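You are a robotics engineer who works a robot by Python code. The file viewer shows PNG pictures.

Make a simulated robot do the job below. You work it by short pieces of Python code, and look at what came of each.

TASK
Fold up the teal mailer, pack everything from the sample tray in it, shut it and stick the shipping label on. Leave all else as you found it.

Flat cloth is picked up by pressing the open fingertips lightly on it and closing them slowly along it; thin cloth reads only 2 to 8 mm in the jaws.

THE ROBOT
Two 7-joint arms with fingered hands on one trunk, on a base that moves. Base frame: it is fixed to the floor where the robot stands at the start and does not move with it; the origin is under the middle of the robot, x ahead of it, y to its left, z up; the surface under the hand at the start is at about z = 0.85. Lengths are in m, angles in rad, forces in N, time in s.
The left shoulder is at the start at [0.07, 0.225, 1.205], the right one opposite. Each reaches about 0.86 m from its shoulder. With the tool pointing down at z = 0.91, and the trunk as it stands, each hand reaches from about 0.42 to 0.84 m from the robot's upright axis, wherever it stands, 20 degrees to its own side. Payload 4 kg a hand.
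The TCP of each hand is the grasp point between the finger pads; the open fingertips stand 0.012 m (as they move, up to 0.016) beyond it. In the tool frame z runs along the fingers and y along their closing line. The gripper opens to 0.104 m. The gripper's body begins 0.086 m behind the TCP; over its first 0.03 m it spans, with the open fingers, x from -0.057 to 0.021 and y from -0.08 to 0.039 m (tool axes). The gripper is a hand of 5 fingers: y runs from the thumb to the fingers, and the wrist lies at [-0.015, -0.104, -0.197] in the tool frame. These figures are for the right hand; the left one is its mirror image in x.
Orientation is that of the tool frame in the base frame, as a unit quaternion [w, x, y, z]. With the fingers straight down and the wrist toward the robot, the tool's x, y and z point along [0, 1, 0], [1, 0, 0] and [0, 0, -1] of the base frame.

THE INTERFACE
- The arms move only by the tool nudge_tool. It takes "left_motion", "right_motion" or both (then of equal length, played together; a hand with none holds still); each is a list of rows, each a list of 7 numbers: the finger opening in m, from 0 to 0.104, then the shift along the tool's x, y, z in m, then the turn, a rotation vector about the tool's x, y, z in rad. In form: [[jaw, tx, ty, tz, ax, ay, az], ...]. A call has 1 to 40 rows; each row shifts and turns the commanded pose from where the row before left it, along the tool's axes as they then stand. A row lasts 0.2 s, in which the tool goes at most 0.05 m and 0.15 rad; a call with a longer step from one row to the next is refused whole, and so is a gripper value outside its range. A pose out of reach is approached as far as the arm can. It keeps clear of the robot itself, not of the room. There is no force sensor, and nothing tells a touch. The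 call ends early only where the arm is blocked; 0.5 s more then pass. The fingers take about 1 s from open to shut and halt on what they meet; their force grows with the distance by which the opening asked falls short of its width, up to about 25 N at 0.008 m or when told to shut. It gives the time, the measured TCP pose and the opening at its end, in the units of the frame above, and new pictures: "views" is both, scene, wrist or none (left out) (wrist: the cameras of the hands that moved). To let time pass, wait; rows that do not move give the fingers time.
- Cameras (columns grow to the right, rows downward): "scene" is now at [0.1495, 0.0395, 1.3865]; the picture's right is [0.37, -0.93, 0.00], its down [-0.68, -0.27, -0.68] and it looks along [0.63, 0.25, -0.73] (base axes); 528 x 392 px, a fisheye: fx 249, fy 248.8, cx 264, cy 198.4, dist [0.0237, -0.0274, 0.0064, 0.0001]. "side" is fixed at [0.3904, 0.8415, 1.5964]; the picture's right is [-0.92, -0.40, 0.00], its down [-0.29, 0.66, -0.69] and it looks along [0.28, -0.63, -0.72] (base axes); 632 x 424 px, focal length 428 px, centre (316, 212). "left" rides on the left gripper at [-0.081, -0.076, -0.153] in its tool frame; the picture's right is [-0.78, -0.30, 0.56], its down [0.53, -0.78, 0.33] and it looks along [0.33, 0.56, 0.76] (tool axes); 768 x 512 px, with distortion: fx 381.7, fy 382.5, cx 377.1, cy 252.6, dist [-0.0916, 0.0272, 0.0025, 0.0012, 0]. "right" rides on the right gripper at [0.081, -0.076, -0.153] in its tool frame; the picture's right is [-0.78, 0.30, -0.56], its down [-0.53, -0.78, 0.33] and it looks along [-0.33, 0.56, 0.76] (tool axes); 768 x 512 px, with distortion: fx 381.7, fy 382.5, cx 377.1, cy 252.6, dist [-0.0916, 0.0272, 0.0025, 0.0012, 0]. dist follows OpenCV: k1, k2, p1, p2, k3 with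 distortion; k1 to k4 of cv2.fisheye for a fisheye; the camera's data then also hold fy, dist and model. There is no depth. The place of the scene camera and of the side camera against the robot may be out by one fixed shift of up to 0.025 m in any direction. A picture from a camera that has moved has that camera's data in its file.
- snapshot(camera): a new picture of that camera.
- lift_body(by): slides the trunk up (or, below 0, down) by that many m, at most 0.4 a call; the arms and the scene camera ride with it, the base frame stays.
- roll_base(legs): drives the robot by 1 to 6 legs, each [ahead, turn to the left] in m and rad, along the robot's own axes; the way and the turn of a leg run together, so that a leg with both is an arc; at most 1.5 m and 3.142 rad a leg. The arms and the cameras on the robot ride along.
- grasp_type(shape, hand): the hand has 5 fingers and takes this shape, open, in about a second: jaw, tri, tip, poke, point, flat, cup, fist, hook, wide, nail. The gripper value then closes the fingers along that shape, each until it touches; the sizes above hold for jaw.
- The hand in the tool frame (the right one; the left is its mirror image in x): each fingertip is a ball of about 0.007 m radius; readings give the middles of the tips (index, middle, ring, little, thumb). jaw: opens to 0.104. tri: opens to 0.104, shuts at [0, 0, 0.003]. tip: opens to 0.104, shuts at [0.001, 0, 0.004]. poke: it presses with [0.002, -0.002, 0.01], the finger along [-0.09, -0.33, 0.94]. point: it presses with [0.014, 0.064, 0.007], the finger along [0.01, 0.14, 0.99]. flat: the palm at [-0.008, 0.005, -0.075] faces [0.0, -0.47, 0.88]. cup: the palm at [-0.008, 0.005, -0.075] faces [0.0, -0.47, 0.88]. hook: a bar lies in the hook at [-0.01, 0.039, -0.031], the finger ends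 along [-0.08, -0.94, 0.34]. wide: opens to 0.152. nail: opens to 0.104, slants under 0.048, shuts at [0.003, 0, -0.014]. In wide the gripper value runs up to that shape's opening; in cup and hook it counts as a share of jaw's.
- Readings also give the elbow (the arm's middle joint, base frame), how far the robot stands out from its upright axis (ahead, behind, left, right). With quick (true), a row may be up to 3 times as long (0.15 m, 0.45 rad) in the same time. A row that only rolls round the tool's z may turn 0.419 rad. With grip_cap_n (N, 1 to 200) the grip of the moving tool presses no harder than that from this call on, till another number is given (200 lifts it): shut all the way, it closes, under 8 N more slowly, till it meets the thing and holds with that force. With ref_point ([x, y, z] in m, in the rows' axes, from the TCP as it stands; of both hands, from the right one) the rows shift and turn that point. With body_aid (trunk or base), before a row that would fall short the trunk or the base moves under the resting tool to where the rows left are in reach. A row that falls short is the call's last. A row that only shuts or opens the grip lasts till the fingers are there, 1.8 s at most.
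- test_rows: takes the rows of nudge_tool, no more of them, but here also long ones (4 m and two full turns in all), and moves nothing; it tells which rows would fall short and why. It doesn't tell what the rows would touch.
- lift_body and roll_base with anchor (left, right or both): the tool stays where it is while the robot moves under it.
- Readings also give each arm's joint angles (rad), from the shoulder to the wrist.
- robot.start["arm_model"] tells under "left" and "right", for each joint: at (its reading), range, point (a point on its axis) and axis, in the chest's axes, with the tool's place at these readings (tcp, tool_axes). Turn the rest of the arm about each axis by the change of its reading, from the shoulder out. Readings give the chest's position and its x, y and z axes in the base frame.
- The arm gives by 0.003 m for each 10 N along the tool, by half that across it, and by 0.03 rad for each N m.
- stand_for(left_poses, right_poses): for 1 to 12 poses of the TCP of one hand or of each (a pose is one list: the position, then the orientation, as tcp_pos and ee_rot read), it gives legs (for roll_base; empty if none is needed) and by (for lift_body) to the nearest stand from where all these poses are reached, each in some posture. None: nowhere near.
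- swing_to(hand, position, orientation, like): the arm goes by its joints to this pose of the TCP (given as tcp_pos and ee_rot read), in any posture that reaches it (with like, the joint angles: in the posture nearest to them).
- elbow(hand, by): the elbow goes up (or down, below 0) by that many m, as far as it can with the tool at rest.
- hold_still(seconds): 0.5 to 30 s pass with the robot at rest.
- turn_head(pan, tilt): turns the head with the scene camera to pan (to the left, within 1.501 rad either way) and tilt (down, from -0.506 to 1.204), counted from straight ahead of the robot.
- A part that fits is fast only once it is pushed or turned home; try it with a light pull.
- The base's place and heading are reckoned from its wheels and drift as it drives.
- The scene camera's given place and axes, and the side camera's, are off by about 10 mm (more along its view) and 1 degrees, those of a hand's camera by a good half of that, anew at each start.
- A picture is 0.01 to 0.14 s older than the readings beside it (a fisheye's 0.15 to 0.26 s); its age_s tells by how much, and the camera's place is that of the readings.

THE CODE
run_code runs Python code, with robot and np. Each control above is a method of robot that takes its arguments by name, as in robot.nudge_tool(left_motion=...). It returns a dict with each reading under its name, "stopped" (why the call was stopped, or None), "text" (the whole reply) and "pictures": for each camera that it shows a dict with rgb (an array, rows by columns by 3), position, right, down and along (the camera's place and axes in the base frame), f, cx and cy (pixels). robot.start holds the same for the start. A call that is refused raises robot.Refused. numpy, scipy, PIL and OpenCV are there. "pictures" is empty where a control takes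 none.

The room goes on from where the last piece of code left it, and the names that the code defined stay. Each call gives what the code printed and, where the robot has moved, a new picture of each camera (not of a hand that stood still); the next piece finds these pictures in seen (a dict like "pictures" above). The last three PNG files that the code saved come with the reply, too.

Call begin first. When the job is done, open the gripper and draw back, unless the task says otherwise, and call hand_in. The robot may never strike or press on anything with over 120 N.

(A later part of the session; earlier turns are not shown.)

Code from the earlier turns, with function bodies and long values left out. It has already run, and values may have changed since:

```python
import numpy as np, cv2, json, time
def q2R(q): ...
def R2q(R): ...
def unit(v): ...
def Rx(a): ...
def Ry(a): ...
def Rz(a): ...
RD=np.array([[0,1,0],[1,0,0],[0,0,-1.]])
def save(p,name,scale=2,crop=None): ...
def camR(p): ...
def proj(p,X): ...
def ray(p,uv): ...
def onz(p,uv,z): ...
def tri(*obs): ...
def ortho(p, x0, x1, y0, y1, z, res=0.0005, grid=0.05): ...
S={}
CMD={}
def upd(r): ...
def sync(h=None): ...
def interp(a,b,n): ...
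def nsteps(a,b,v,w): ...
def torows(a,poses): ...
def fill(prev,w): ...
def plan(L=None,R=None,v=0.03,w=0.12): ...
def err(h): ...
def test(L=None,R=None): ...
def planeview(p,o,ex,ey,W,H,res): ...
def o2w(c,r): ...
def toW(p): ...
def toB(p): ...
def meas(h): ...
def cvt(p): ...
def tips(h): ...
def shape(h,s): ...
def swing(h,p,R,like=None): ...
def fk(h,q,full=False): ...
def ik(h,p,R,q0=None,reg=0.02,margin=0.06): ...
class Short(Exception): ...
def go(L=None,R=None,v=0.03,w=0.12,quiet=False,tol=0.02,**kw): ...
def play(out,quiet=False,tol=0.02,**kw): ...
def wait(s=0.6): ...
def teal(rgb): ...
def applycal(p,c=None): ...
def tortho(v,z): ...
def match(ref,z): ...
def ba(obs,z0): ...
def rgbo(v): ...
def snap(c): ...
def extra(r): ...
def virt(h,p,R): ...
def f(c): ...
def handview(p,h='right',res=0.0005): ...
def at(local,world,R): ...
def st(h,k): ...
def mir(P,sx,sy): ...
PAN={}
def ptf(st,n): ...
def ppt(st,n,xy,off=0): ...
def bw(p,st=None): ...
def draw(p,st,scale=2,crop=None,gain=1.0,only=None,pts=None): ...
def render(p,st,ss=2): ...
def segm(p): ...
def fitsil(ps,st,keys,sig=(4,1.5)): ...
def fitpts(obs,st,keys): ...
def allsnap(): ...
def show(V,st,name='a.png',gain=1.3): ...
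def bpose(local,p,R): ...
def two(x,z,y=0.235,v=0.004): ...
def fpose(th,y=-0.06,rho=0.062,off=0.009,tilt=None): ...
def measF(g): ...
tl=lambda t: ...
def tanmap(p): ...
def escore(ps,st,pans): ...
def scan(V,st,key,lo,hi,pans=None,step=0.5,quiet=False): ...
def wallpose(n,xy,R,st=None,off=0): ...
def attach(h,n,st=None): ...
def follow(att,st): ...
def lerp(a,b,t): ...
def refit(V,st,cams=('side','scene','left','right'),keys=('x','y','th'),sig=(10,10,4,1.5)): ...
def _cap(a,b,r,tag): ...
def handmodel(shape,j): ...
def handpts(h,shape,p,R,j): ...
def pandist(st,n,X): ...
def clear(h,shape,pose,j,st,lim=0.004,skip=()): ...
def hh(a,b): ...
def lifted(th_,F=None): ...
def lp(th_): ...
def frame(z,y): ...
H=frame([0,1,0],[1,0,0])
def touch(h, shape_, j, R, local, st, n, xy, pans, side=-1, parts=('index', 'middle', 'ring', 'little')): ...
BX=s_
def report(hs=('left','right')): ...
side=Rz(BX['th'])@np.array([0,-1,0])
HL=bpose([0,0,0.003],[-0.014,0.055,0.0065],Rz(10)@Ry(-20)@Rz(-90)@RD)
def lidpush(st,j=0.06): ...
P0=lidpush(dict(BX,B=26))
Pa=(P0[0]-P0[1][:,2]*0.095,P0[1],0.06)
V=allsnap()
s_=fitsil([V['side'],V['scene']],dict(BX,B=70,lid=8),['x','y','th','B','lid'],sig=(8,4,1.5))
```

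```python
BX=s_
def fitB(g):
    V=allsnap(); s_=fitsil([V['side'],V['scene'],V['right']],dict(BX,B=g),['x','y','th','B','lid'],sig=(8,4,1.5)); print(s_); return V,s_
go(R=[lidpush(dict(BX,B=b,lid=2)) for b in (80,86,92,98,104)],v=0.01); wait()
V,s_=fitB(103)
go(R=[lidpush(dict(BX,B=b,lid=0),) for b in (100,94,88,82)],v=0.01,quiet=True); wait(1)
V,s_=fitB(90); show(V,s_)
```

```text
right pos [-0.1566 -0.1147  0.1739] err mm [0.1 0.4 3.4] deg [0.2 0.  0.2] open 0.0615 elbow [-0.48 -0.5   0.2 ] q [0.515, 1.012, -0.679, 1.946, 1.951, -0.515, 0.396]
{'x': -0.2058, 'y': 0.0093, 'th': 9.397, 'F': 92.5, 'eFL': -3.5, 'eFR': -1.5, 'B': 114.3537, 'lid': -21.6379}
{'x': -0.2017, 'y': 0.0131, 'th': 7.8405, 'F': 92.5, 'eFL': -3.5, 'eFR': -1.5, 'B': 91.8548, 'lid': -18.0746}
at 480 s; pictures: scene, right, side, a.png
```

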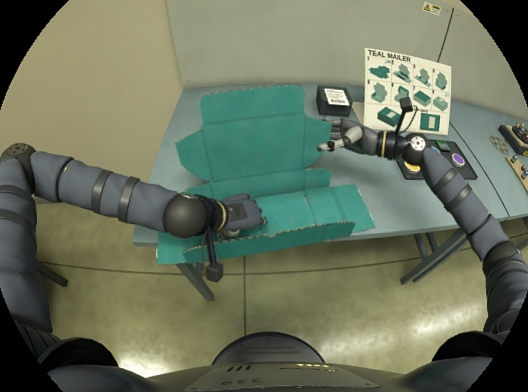

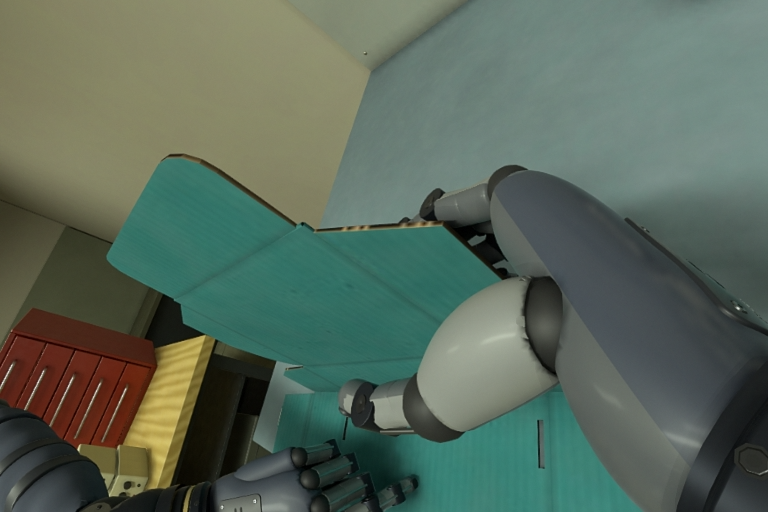

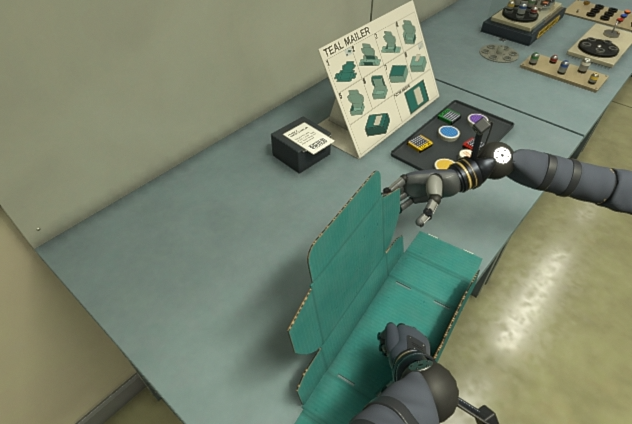

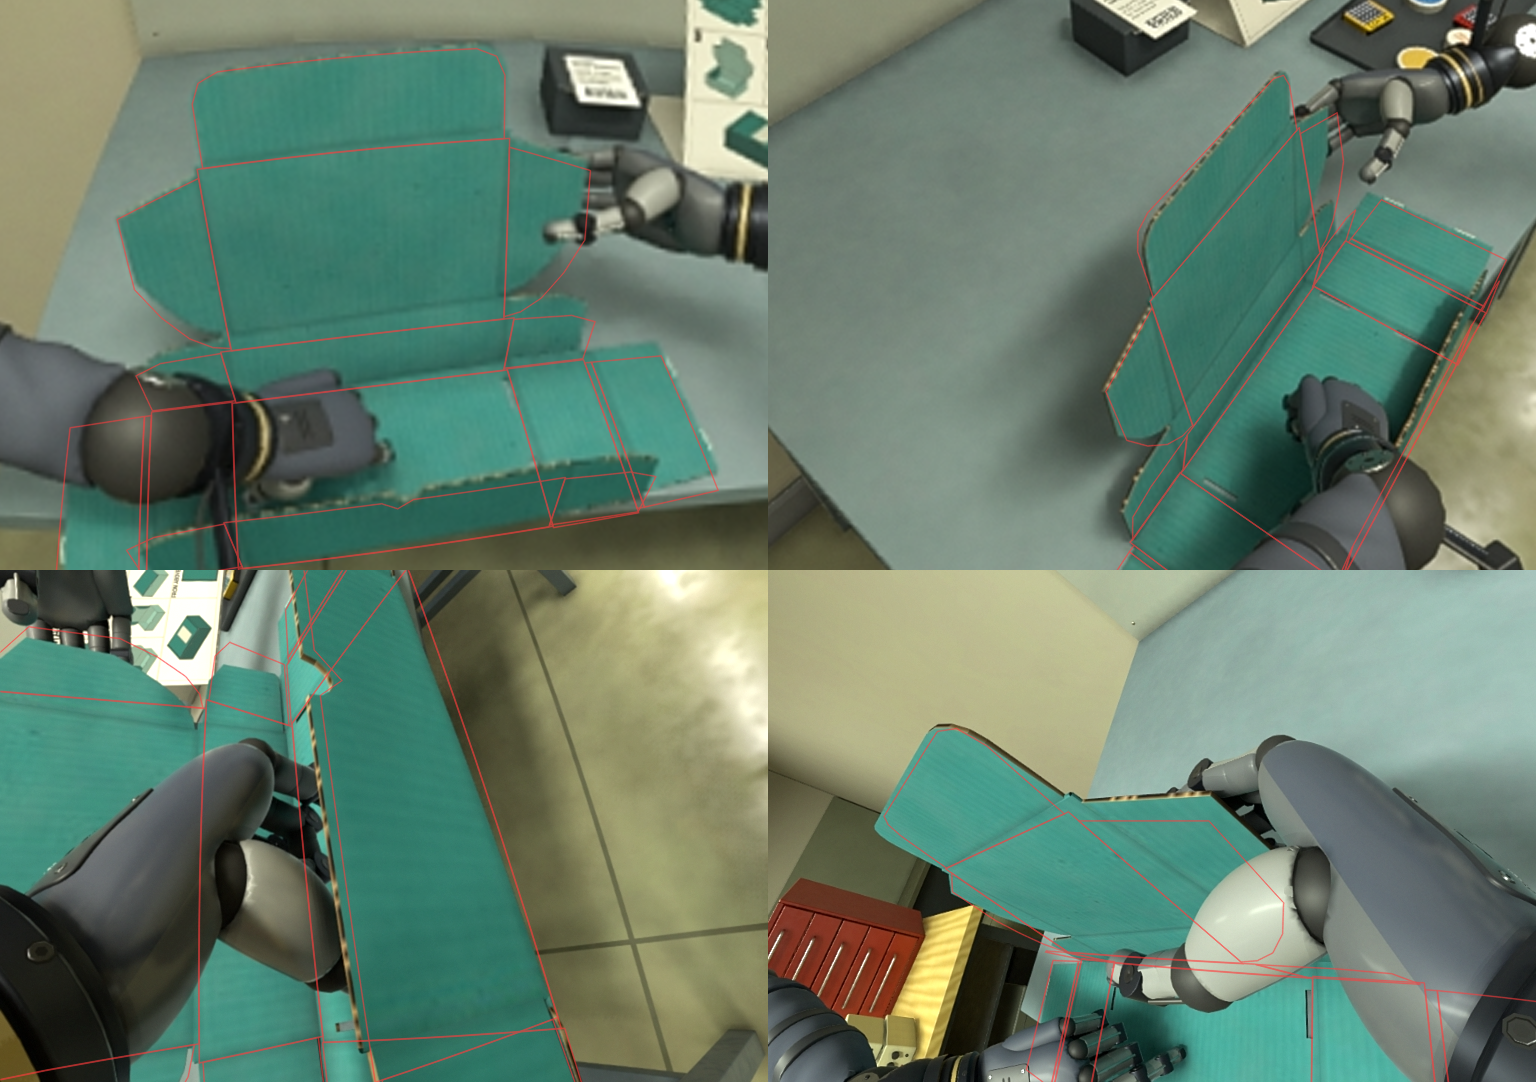

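```python
from scipy.optimize import minimize
def efit(V,st,keys,pans=None,rng=6):
    ps=list(V.values()) if isinstance(V,dict) else V
    pans=pans or ['F','tuck','eFL','eFR','eBL','eBR','dL','dR']
    sc=np.array([0.001 if k in('x','y','z') else 0.4 if k in('th','tx','ty') else 1.0 for k in keys]); x0=np.array([st.get(k,0) for k in keys],float)
    f=lambda u:-escore(ps,dict(st,**dict(zip(keys,x0+u*sc))),pans)
    r=minimize(f,np.zeros(len(keys)),method='Nelder-Mead',options=dict(initial_simplex=np.vstack([np.zeros(len(keys)),np.eye(len(keys))*1.5]),xatol=0.1,fatol=1e-4,maxfev=400))
    return dict(st,**{k:round(float(v),4) for k,v in zip(keys,x0+r.x*sc)})
def fitB(lo=60,hi=130):
    V=allsnap(); s_=dict(BX,lid=0); scan(V,s_,'B',lo,hi,['eBL','eBR','dL','dR','tuck']); s_=efit(V,s_,['x','y','th','B','lid','F']); print(s_); return V,s_
V,s_=fitB()
go(R=[lidpush(dict(BX,B=b,lid=0),) for b in (78,74)],v=0.01,quiet=True); wait(1)
V,s_=fitB(); show(V,s_)
```

```text
scan B 80.5 score 0.044 median 0.015
{'x': -0.1922, 'y': 0.0113, 'th': 10.3079, 'F': 91.3751, 'eFL': -3.5, 'eFR': -1.5, 'B': 80.5078, 'lid': 0.052}
scan B 73.5 score 0.040 median 0.015
{'x': -0.1972, 'y': 0.0101, 'th': 10.0237, 'F': 95.4925, 'eFL': -3.5, 'eFR': -1.5, 'B': 70.2809, 'lid': 2.5736}
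at 487 s; pictures: scene, right, side, a.png
```

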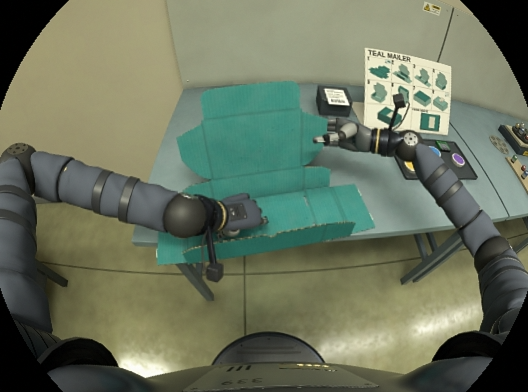

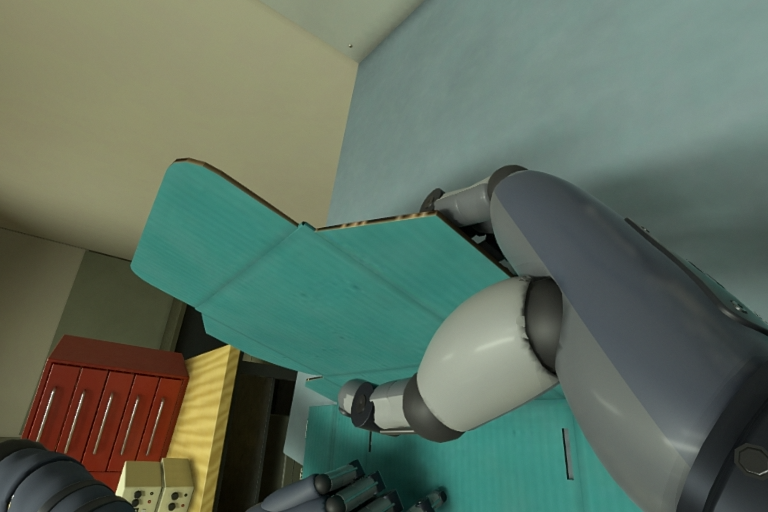

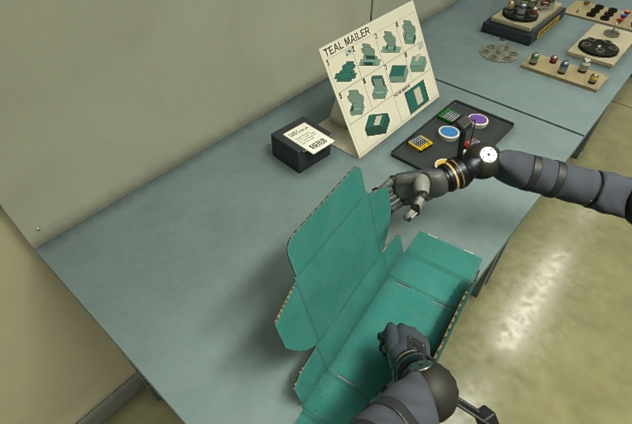

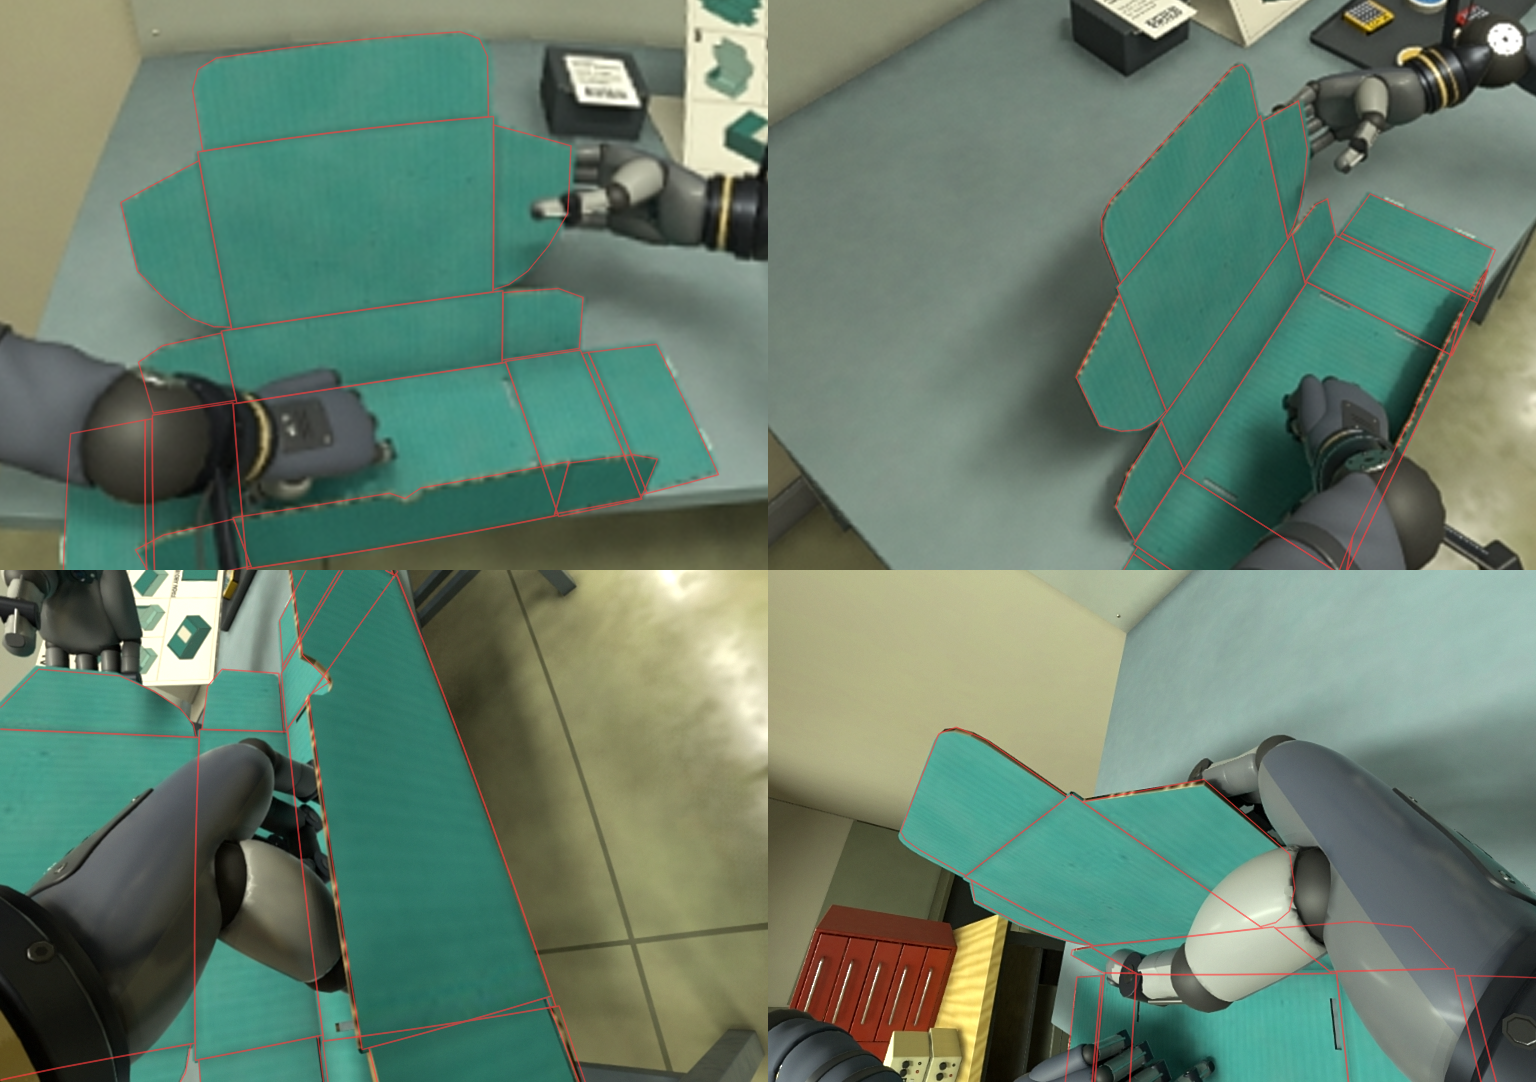

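```python
BX=dict(BX,x=-0.1925,y=0.011,th=10.2,F=92,lid=0)
go(R=[lidpush(dict(BX,B=b,lid=0),) for b in (70,66,62)],v=0.01,quiet=True); wait(1)
V=allsnap(); scan(V,BX,'B',50,100,['eBL','eBR','dL','dR','tuck'])
end=dict(BX,B=126,lid=2)
print(clear('left','tip',CMD['left'],0.104,end,0.005,skip=('base','table','oL')))
for tilt,x,y,yaw in((-20,-0.014,0.12,10),(-28,-0.005,0.055,5),(-28,-0.005,0.1,5),(-20,-0.014,0.15,10),(-25,-0.01,0.13,10)):
    P_=bpose([0,0,0.003],[x,y,0.0105],Rz(yaw)@Ry(tilt)@Rz(-90)@RD); print(tilt,x,y,clear('left','tip',P_,0.104,end,0.005,skip=('base','table','oL','iL','sL')),ik('left',*P_)[0])
P_=lidpush(end); print(clear('right','jaw',P_,0.06,end,0.005),ik('right',*P_))
```

```text
scan B 64.5 score 0.029 median 0.014
['flange-lid -14', 'little-lid -7', 'palm-lid -10', 'wrist-lid 2', 'flange-tuck -10', 'wrist-tuck -4', 'flange-dL -16', 'palm-dL 4', 'wrist-dL 1']
-20 -0.014 0.12 ['little-lid -8', 'palm-lid -14', 'flange-dL -16', 'littletip-dL 4', 'palm-dL -13'] [ 1.6212  0.902  -2.2255  2.2701  0.4007 -0.6372  0.6585]
-28 -0.005 0.055 ['flange-lid -8', 'little-lid -6', 'littletip-lid 4', 'palm-lid -9', 'flange-tuck -4', 'wrist-tuck 2', 'flange-dL -10'] [ 1.5382  0.6867 -2.142   2.2097  0.2758 -0.7817  0.7115]
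-28 -0.005 0.1 ['little-lid -6', 'littletip-lid 4', 'palm-lid -9', 'flange-dL -8', 'palm-dL -5'] [ 1.5622  0.8438 -2.1948  2.2645  0.2371 -0.7041  0.6548]
-20 -0.014 0.15 ['little-lid -2', 'palm-lid -2', 'flange-dL -2', 'little-dL -8', 'littletip-dL 4', 'palm-dL -14'] [ 1.6643  1.0038 -2.2864  2.2888  0.4059 -0.5712  0.5903]
-25 -0.01 0.13 ['little-lid -8', 'palm-lid -10', 'flange-dL -6', 'little-dL 4', 'palm-dL -10'] [ 1.5756  0.9387 -2.2118  2.3022  0.2702 -0.7025  0.6674]
['littletip-dR -0', 'ringtip-dR 2'] (array([ 0.1129,  1.0935, -0.4576,  2.1514,  1.8842, -0.326 ,  0.0888]), np.float64(4.2861386659841333e-05), np.float64(0.013756692607044834))
at 492 s; pictures: scene, right, side
```

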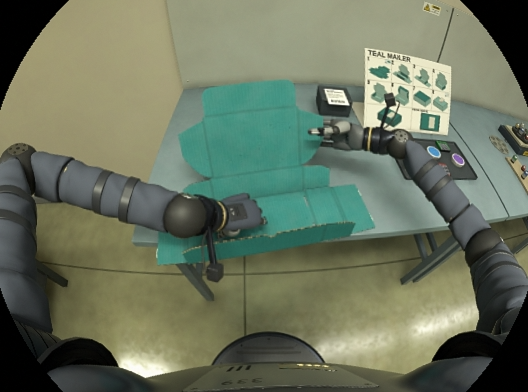

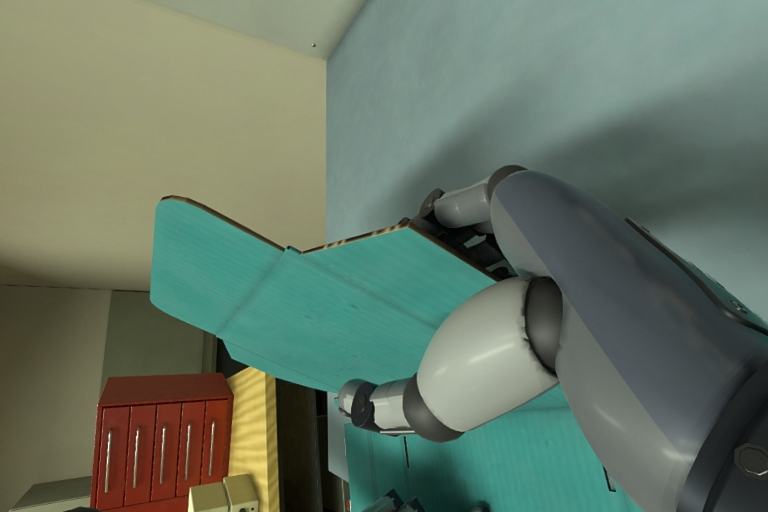

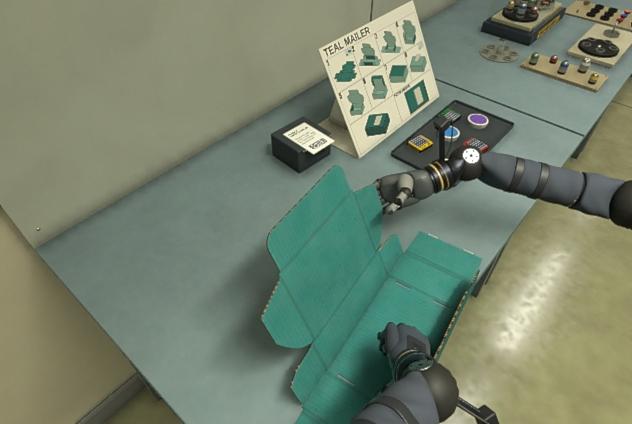

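```python
end=dict(BX,B=130,lid=2); Pe=lidpush(end)
for sh,loc in(('flat',[0.0105,0.1066,-0.02]),('point',[-0.012,0.061,0.002])):
  for pit in((8,14,20) if sh=='flat' else (-25,-15)):
    for yaw in(-15,-35):
      for x,y in((0.03,0.0),(0.045,0.03)):
        P_=bpose(loc,[x,y,0.0105],Rz(yaw)@Ry(pit)@RD); q,e1,e2=ik('left',*P_,q0=[1.3,0.4,-1.4,2.1,0.6,-1.4,1.4])
        print(sh,pit,yaw,x,y,clear('left',sh,P_,0.104,end,0.006,skip=('base','table')),hh((sh,*P_,0.104),('jaw',*Pe,0.06)),np.round(q,2),round(e1,3))
```

```text
flat 8 -15 0.03 0.0 ['thenar-F -5', 'thumb-F 4', 'flange-tuck -4', 'wrist-tuck -16'] camera/thumbtip 86 [ 1.08  0.43 -1.61  2.18  0.56 -1.66  1.63] 0.0
flat 8 -15 0.045 0.03 ['thenar-F 3', 'flange-lid -3', 'palm-lid 1', 'flange-tuck -15', 'wrist-tuck -30'] camera/thumbtip 102 [ 1.08  0.55 -1.6   2.21  0.56 -1.6   1.58] 0.0
flat 8 -35 0.03 0.0 ['thenar-F -3', 'thumb-F 4', 'flange-lid -11', 'little-lid 4', 'palm-lid -2', 'flange-tuck -23', 'wrist-tuck -37', 'flange-dL -3'] thumbtip/thumbtip 132 [ 1.14  0.65 -1.64  2.24  0.61 -1.35  1.26] 0.0
flat 8 -35 0.045 0.03 ['little-B -5', 'littletip-B -2', 'ring-B 0', 'ringtip-B 4', 'flange-lid -20', 'little-lid -7', 'palm-lid -13', 'ring-lid 0', 'bracket-tuck 1', 'flange-tuck -17', 'wrist-tuck -15', 'flange-dL -22', 'palm-dL -9'] thumbtip/middletip 160 [ 1.14  0.76 -1.63  2.25  0.63 -1.28  1.19] 0.0
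flat 14 -15 0.03 0.0 ['flange-lid -10', 'palm-lid 2', 'bracket-tuck 2', 'flange-tuck -30', 'wrist-tuck -35'] camera/thumbtip 83 [ 1.11  0.43 -1.55  2.14  0.73 -1.65  1.58] 0.0
flat 14 -15 0.045 0.03 ['ring-B 5', 'flange-lid -24', 'little-lid -1', 'middle-lid 5', 'palm-lid -9', 'ring-lid 2', 'bracket-tuck -10', 'camera-tuck 2', 'flange-tuck -37', 'wrist-tuck -37'] camera/thumbtip 100 [ 1.12  0.54 -1.55  2.17  0.74 -1.6   1.53] 0.0
flat 14 -35 0.03 0.0 ['little-B 2', 'littletip-B 5', 'flange-lid -29', 'little-lid -4', 'palm-lid -12', 'ring-lid 3', 'bracket-tuck -11', 'flange-tuck -36', 'wrist-tuck -30', 'flange-dL -5'] thumb/thumbtip 129 [ 1.17  0.61 -1.59  2.19  0.79 -1.4   1.19] 0.0
flat 14 -35 0.045 0.03 ['little-B -9', 'littletip-B -6', 'middle-B 5', 'ring-B -4', 'ringtip-B 2', 'flange-lid -35', 'little-lid -7', 'middle-lid -1', 'palm-lid -16', 'ring-lid -8', 'bracket-tuck -12', 'flange-tuck -28', 'wrist-tuck -13', 'flange-dL -34', 'palm-dL -11'] camera/thumbtip 154 [ 1.18  0.72 -1.58  2.2   0.81 -1.34  1.12] 0.0
flat 20 -15 0.03 0.0 ['flange-lid -25', 'little-lid 0', 'palm-lid -13', 'ring-lid 4', 'bracket-tuck -13', 'camera-tuck -11', 'flange-tuck -36', 'palm-tuck -2', 'wrist-tuck -20'] camera/thumbtip 83 [ 1.15  0.43 -1.5   2.08  0.88 -1.65  1.53] 0.0
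flat 20 -15 0.045 0.03 ['little-B 1', 'littletip-B 4', 'middle-B 3', 'ring-B -0', 'flange-lid -29', 'index-lid -1', 'little-lid -9', 'littletip-lid 6', 'middle-lid -4', 'palm-lid -17', 'ring-lid -8', 'thenar-lid 6', 'bracket-tuck -13', 'camera-tuck -22', 'flange-tuck -29', 'palm-tuck 4', 'wrist-tuck -10'] camera/thumbtip 101 [ 1.15  0.53 -1.5   2.12  0.9  -1.61  1.47] 0.0
flat 20 -35 0.03 0.0 ['little-B -2', 'littletip-B 1', 'ring-B 3', 'flange-lid -27', 'little-lid -9', 'littletip-lid 5', 'middle-lid 1', 'palm-lid -17', 'ring-lid -6', 'bracket-tuck -12', 'camera-tuck -3', 'flange-tuck -27', 'palm-tuck 2', 'wrist-tuck -5', 'flange-dL 6'] thumb/thumbtip 125 [ 1.2   0.58 -1.54  2.12  0.95 -1.46  1.13] 0.0
flat 20 -35 0.045 0.03 ['little-B -7', 'littletip-B -7', 'middle-B 0', 'ring-B -9', 'ringtip-B -0', 'flange-lid -15', 'index-lid -2', 'little-lid -1', 'middle-lid -9', 'palm-lid -17', 'ring-lid -8', 'thenar-lid -2', 'bracket-tuck -12', 'camera-tuck -14', 'flange-tuck -13', 'flange-dL -13'] camera/thumbtip 147 [ 1.2   0.68 -1.53  2.14  0.97 -1.41  1.06] 0.0
point -25 -15 0.03 0.0 ['palm-F -13', 'thenar-F -15'] camera/thumbtip 114 [ 0.94  0.49 -1.84  2.14 -0.28 -1.63  1.75] 0.0
point -25 -15 0.045 0.03 ['flange-F -0', 'palm-F -11', 'thenar-F -7', 'little-lid 3', 'palm-lid 3', 'flange-eFL 5', 'palm-eFL -4'] camera/thumbtip 130 [ 0.93  0.61 -1.81  2.18 -0.3  -1.55  1.73] 0.0
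point -25 -35 0.03 0.0 ['flange-F -17', 'palm-F -11', 'thenar-F -1', 'little-B 4', 'little-lid -6', 'palm-lid -6', 'ring-lid 2', 'flange-eFL -16', 'palm-eFL -1'] index/indextip 164 [ 0.9   0.77 -1.73  2.18 -0.32 -1.08  1.54] 0.0
point -25 -35 0.045 0.03 ['flange-F -5', 'palm-F -3', 'little-B -9', 'palm-B 3', 'ring-B -2', 'little-lid -8', 'middle-lid -1', 'palm-lid -16', 'ring-lid -9', 'flange-eFL -21', 'palm-eFL -3', 'little-eBL 4', 'little-dL -5', 'palm-dL -17', 'ring-dL 5'] index/indextip 192 [ 0.87  0.87 -1.69  2.19 -0.33 -0.97  1.53] 0.0
point -15 -15 0.03 0.0 ['thenar-F -12', 'little-lid -1', 'palm-lid -2', 'ring-lid 3'] camera/thumbtip 98 [ 0.99  0.51 -1.74  2.18 -0.   -1.61  1.67] 0.0
point -15 -15 0.045 0.03 ['thenar-F 2', 'little-B 4', 'index-lid -0', 'little-lid -8', 'middle-lid -4', 'palm-lid -13', 'ring-lid -8', 'little-dL 4', 'palm-dL -0'] camera/thumbtip 117 [ 0.99  0.62 -1.72  2.21 -0.01 -1.53  1.65] 0.0
point -15 -35 0.03 0.0 ['flange-F 3', 'little-B -4', 'ring-B 4', 'index-lid 5', 'little-lid -8', 'middle-lid -3', 'palm-lid -17', 'ring-lid -8', 'palm-dL 5'] palm/indextip 154 [ 1.    0.75 -1.69  2.21  0.02 -1.13  1.39] 0.0
point -15 -35 0.045 0.03 ['index-B 3', 'little-B -7', 'middle-B -1', 'ring-B -9', 'index-lid -6', 'little-lid 1', 'middle-lid -8', 'palm-lid -16', 'ring-lid -7', 'flange-dL -2', 'little-dL 6', 'palm-dL -17'] camera/thumbtip 179 [ 0.99  0.85 -1.66  2.22  0.04 -1.03  1.36] 0.0
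at 492 s; pictures: none, as the robot has not moved
```

```python
def mind(h,shape_,pose,j,st,skip=()):
    X,r,t=handpts(h,shape_,pose[0],pose[1],j)
    d=min((pandist(st,n,X)-r).min() for n in PAN if n not in skip)
    m=np.array(['tip' not in x for x in t]); return min(d,((X[:,2]-r-0.003)[m]).min()+0.004)
res=[]
for sh,loc,pits in(('flat',[0.0105,0.1066,-0.02],(0,10)),('point',[-0.012,0.061,0.002],(-35,-25,-15,0)),('poke',[-0.002,0,0.003],(-20,0))):
  for pit in pits:
    for yaw in(-100,-90,-80):
     for roll in(0,-12,-24):
      for x,y in((-0.02,0.1),(0.0,0.11),(-0.03,0.06),(-0.01,0.08)):
        P_=bpose(loc,[x,y,0.0105],Ry(roll)@Rz(yaw)@Ry(pit)@RD)
        res.append((round(mind('left',sh,P_,0.104,end,('base','oL','sL','iL')),4),sh,pit,yaw,roll,x,y))
res.sort(reverse=True)
for r_ in res[:14]: print(r_)
```

```text
(np.float64(0.0008), 'flat', 0, -80, -24, 0.0, 0.11)
(np.float64(0.0004), 'flat', 0, -90, 0, -0.02, 0.1)
(np.float64(0.0002), 'flat', 0, -80, -12, 0.0, 0.11)
(np.float64(-0.0002), 'point', -25, -80, 0, -0.02, 0.1)
(np.float64(-0.001), 'flat', 0, -90, -24, -0.01, 0.08)
(np.float64(-0.0019), 'point', -25, -80, -12, -0.02, 0.1)
(np.float64(-0.0019), 'flat', 10, -80, -12, 0.0, 0.11)
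(np.float64(-0.0021), 'flat', 0, -100, -12, -0.02, 0.1)
(np.float64(-0.0024), 'flat', 0, -90, -24, 0.0, 0.11)
(np.float64(-0.0025), 'point', -15, -80, -24, -0.03, 0.06)
(np.float64(-0.0031), 'point', -25, -90, -12, -0.02, 0.1)
(np.float64(-0.0031), 'flat', 0, -80, 0, 0.0, 0.11)
(np.float64(-0.0034), 'flat', 0, -100, -24, -0.02, 0.1)
(np.float64(-0.0037), 'point', -25, -80, -12, -0.03, 0.06)
at 492 s; pictures: none, as the robot has not moved
```

```python
go(L=[(CMD['left'][0]+[0,0,0.02],None),(CMD['left'][0]+[0,0.1,0.12],None)],v=0.02,quiet=True)
shape('left','flat')
HL=bpose([0.0105,0.1066,-0.02],[-0.02,0.106,0.005],Rz(-90)@RD)
go(L=[(HL[0]+[0,0,0.09],HL[1])],quiet=True); go(L=[(HL[0]+[0,0,0.015],HL[1])],v=0.02,quiet=True); go(L=[HL],v=0.005); print(tips('left')[:3])
go(R=[lidpush(dict(BX,B=b,lid=2)) for b in range(66,111,8)],v=0.012); wait()
V=allsnap(); s_=dict(BX); scan(V,s_,'B',90,135,['eBL','eBR','dL','dR','tuck']); show(V,s_)
```

```text
left pos [-0.2589  0.2141 -0.0123] err mm [ 1.3 -0.7  2.7] deg [-0.4 -0.1 -0.3] open 0.0 elbow [-0.44  0.53  0.34] q [1.55, 1.18, -2.136, 2.019, 1.857, -0.525, -0.89]
[[-0.2543  0.1194  0.0093]
 [-0.231   0.1106  0.0101]
 [-0.2098  0.1235  0.013 ]]
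right pos [-0.1614 -0.1161  0.1705] err mm [1.1 0.1 1.7] deg [ 0.1  0.2 -0.1] open 0.0604 elbow [-0.49 -0.5   0.2 ] q [0.492, 1.03, -0.674, 1.97, 1.939, -0.49, 0.379]
scan B 128.5 score 0.027 median 0.016
at 504 s; pictures: scene, right, left, side, a.png
```

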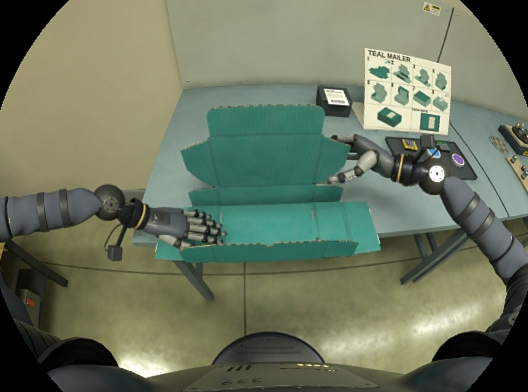

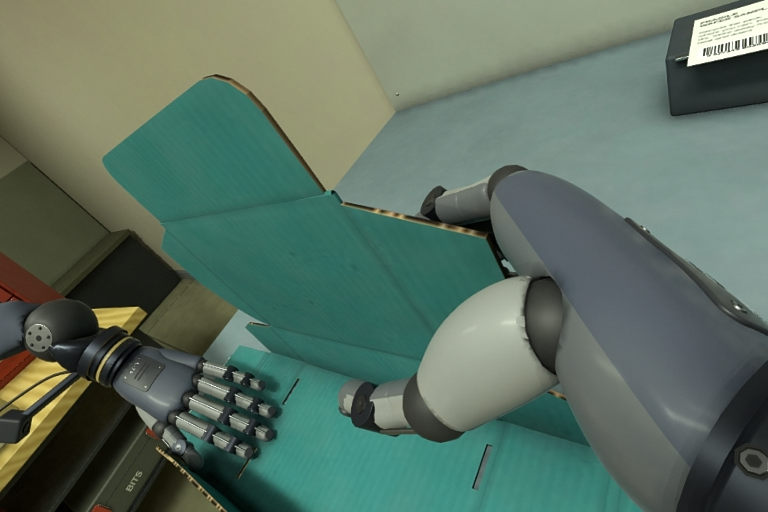

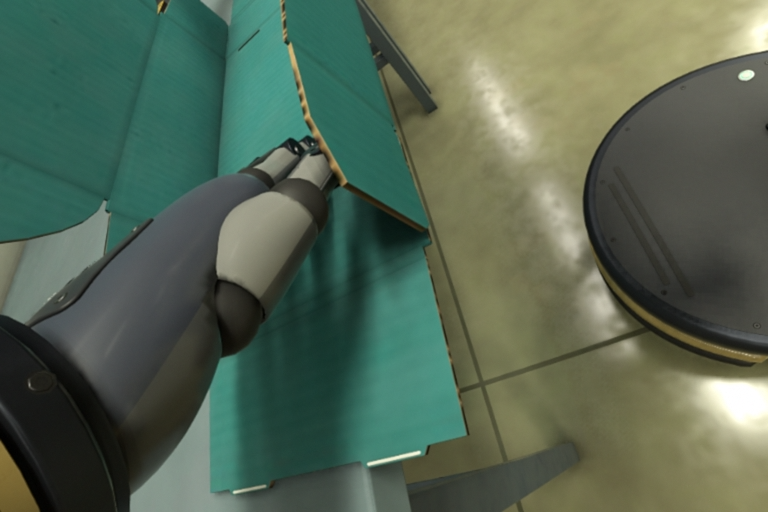

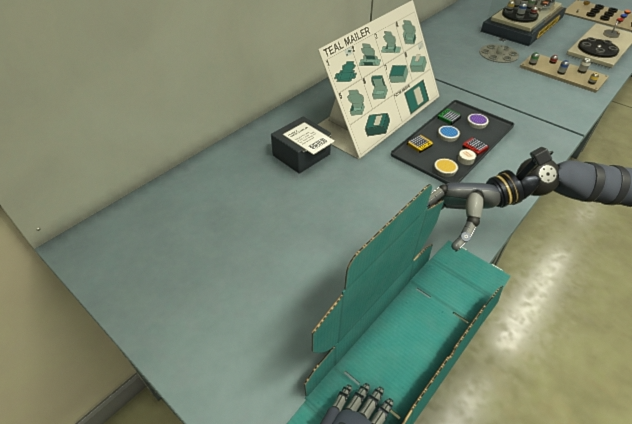

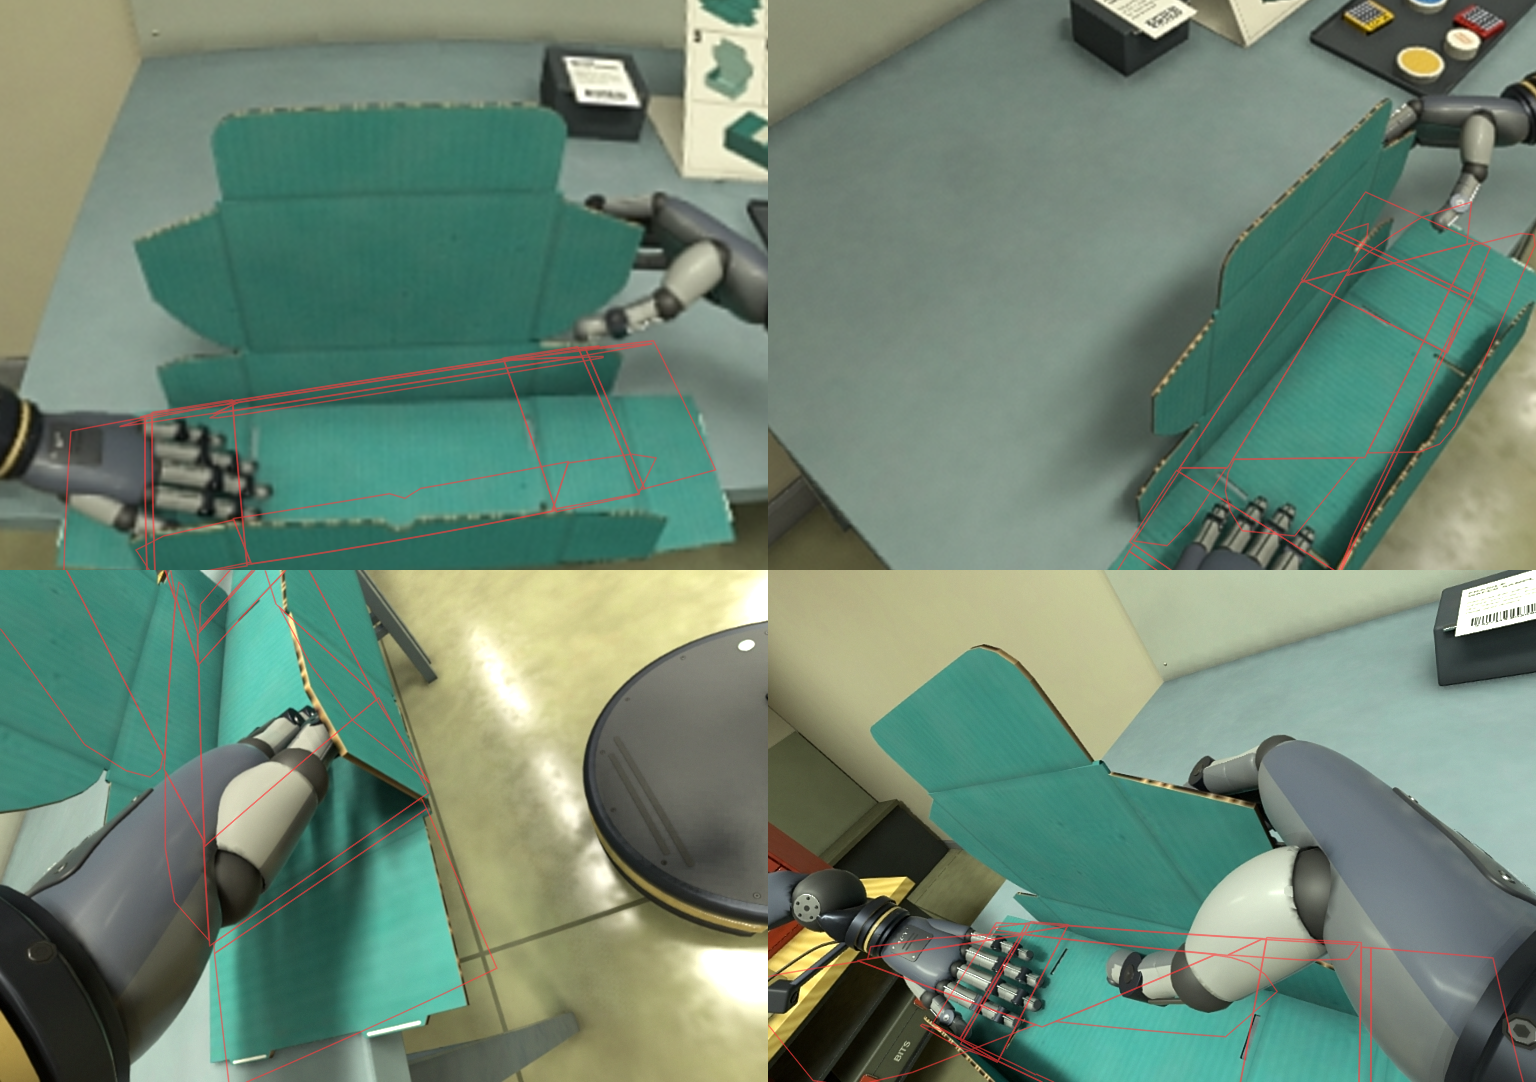

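```python
def gfit(V,st,keys=('x','y','th'),n=3):
    # coarse-to-fine: silhouette of side+scene, then cut edges
    s_=fitsil([V['side'],V['scene']],st,list(keys),sig=(8,8,3,1.5)); return s_
s_=gfit(V,dict(BX,x=-0.215,y=0.008,th=1,B=95),('x','y','th','B')); print(s_)
BX=s_
p,R=CMD['right'][:2]
go(R=[lidpush(dict(BX,B=b,lid=0)) for b in (BX['B']-8,BX['B']-16,BX['B']-24,65,58)],v=0.012); wait()
go(R=[(CMD['right'][0]-CMD['right'][1][:,2]*0.11,None)],v=0.02)
V=allsnap(); s_=gfit(V,dict(BX,B=65),('x','y','th','B')); scan(V,s_,'F',70,120); print(s_); show(V,s_)
```

```text
{'x': -0.2179, 'y': 0.0041, 'th': 1.8092, 'F': 92, 'eFL': -3.5, 'eFR': -1.5, 'B': 90.7309, 'lid': 0}
right pos [-0.0689 -0.1189  0.1637] err mm [0.3 0.2 2.7] deg [ 0.1 -0.1  0. ] open 0.0604 elbow [-0.44 -0.47  0.19] q [0.658, 0.878, -0.822, 1.674, 2.056, -0.489, 1.004]
right pos [-0.0726 -0.229   0.1523] err mm [-0.9 -0.4  1.5] deg [0.2 0.3 0.1] open 0.0604 elbow [-0.48 -0.49  0.19] q [0.515, 0.962, -0.595, 1.504, 2.302, -0.752, 0.719]
scan F 97.5 score 0.240 median 0.010
{'x': -0.2213, 'y': 0.0042, 'th': 1.5923, 'F': 97.5, 'eFL': -3.5, 'eFR': -1.5, 'B': 64.4418, 'lid': 0}
at 509 s; pictures: scene, right, side, a.png
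```

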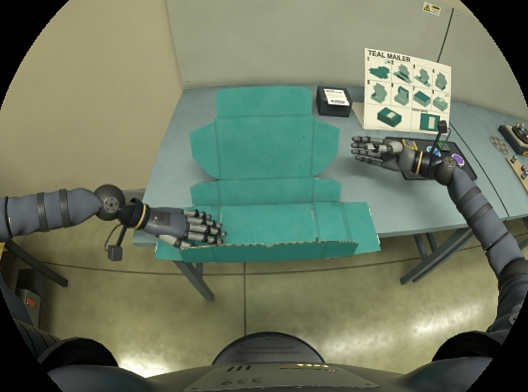

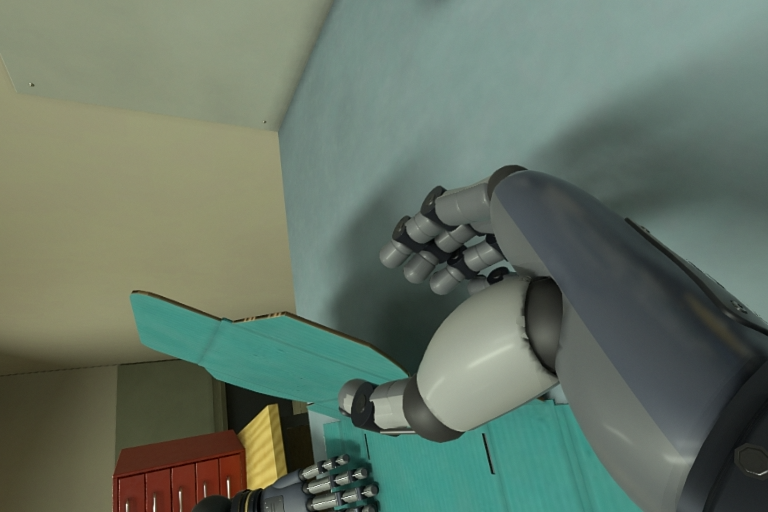

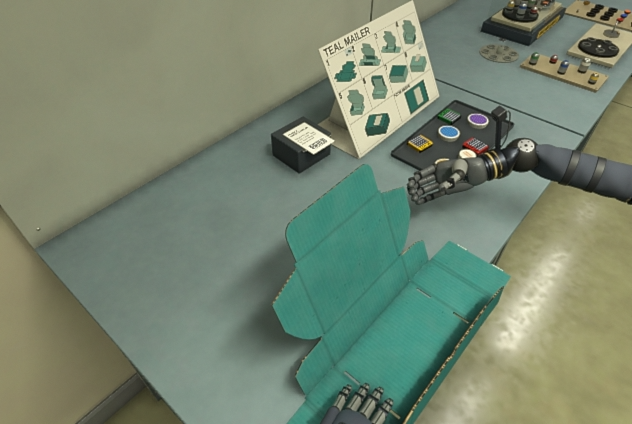

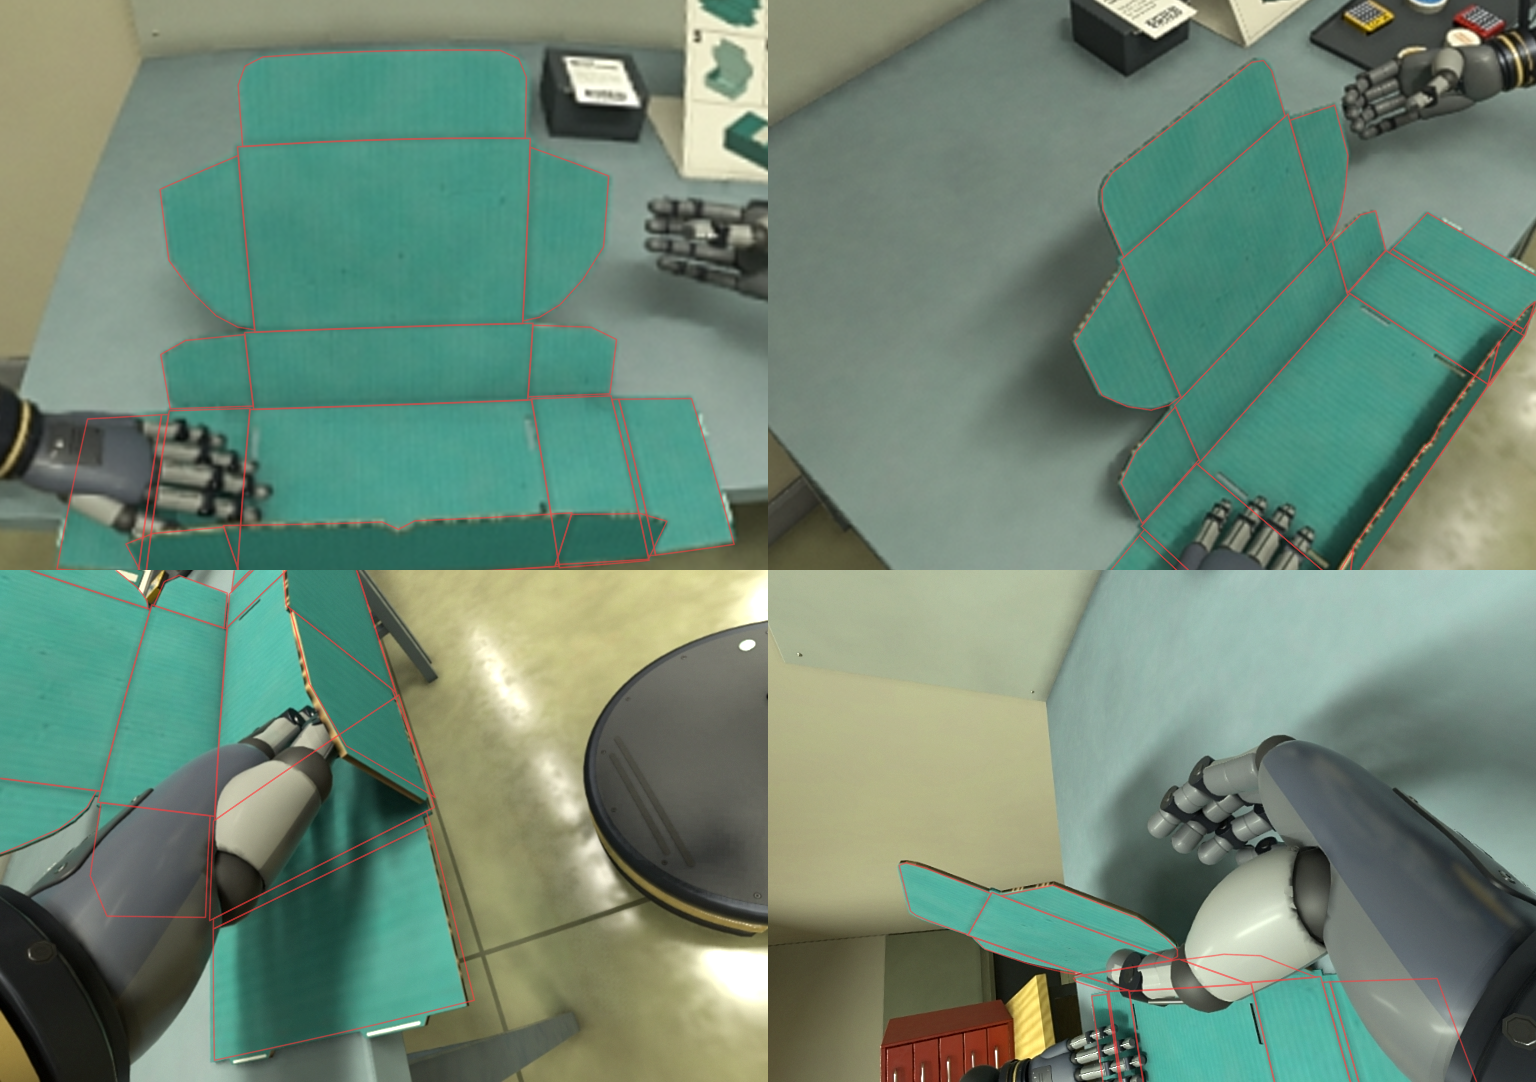

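```python
BX=dict(s_,x=-0.220,F=96)
go(L=[(CMD['left'][0]+[0.01,0.0,0.015],None),(CMD['left'][0]+[0.01,0.05,0.13],None)],v=0.02,quiet=True)
shape('left','jaw')
Rp=Ry(8)@RD
def thumbs(x,z,y=0.108,j=0.05):
    return dict(L=[bpose([0,-0.033,0.003],[x,y,z],Rp)+(j,)],R=[bpose([0,-0.033,0.003],[x,-y,z],Rp)+(j,)])
a=thumbs(-0.098,0.12); print(ik('left',*a['L'][0][:2]),hh(('jaw',*a['L'][0]),('jaw',*a['R'][0])))
r=upd(robot.roll_base(legs=[[-0.05,0]])); wait(); sync()
go(R=[([-0.2,-0.28,0.16],Rz(40)@RD)],quiet=True)
go(**a); V=allsnap(); BX=gfit(V,BX); BX=efit(V,BX,['x','y','th','F']); print(BX)
go(**thumbs(-0.098,0.022),v=0.015,quiet=True)
B0=dict(BX); BX=dict(BX,x=-0.125,th=0.5,y=0)
go(**thumbs(-0.087,0.022),v=0.008); wait()
go(**thumbs(-0.1,0.022),v=0.008,quiet=True); go(**thumbs(-0.1,0.12),v=0.02,quiet=True); wait()
V=allsnap(); BX=gfit(V,BX,('x','y','th','B')); scan(V,BX,'F',70,120); print(BX); show(V,BX)
```

```text
(array([ 1.5418,  0.7153, -1.6528,  2.4533,  1.0132, -1.6381,  1.7745]), np.float64(0.00593953769677572), np.float64(1.753412210801248)) camera/camera 0
left pos [-0.2863  0.1107  0.1187] err mm [1.6 0.4 0.3] deg [0.  0.1 0.1] open 0.0496 elbow [-0.37  0.43  0.4 ] q [1.745, 0.716, -1.857, 2.334, 1.037, -1.419, 1.738]
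right pos [-0.2828 -0.1065  0.118 ] err mm [-0.9 -0.9 -0.4] deg [-0.2 -0.1 -0.3] open 0.051 elbow [-0.4  -0.41  0.22] q [1.002, 0.646, -1.072, 2.309, 0.78, -1.861, 1.283]
{'x': -0.2166, 'y': 0.0043, 'th': 1.4501, 'F': 94.3527, 'eFL': -3.5, 'eFR': -1.5, 'B': 64.4418, 'lid': 0}
left pos [-0.1788  0.1075  0.0205] err mm [ 1.  -0.1  0.1] deg [ 0.1 -0.2  0.1] open 0.0502 elbow [-0.35  0.4   0.34] q [1.536, 0.6, -1.944, 1.873, 0.871, -1.136, 1.543]
right pos [-0.1763 -0.1086  0.0197] err mm [ 1.6 -0.2 -0.7] deg [-0.2  0.  -0.1] open 0.0508 elbow [-0.41 -0.39  0.2 ] q [0.918, 0.585, -1.162, 1.855, 0.609, -1.489, 1.084]
scan F 98.5 score 0.470 median 0.018
{'x': -0.1261, 'y': 0.003, 'th': 0.4793, 'F': 98.5, 'eFL': -3.5, 'eFR': -1.5, 'B': 60.6228, 'lid': 0}
at 530 s; pictures: scene, right, left, side, a.png
```

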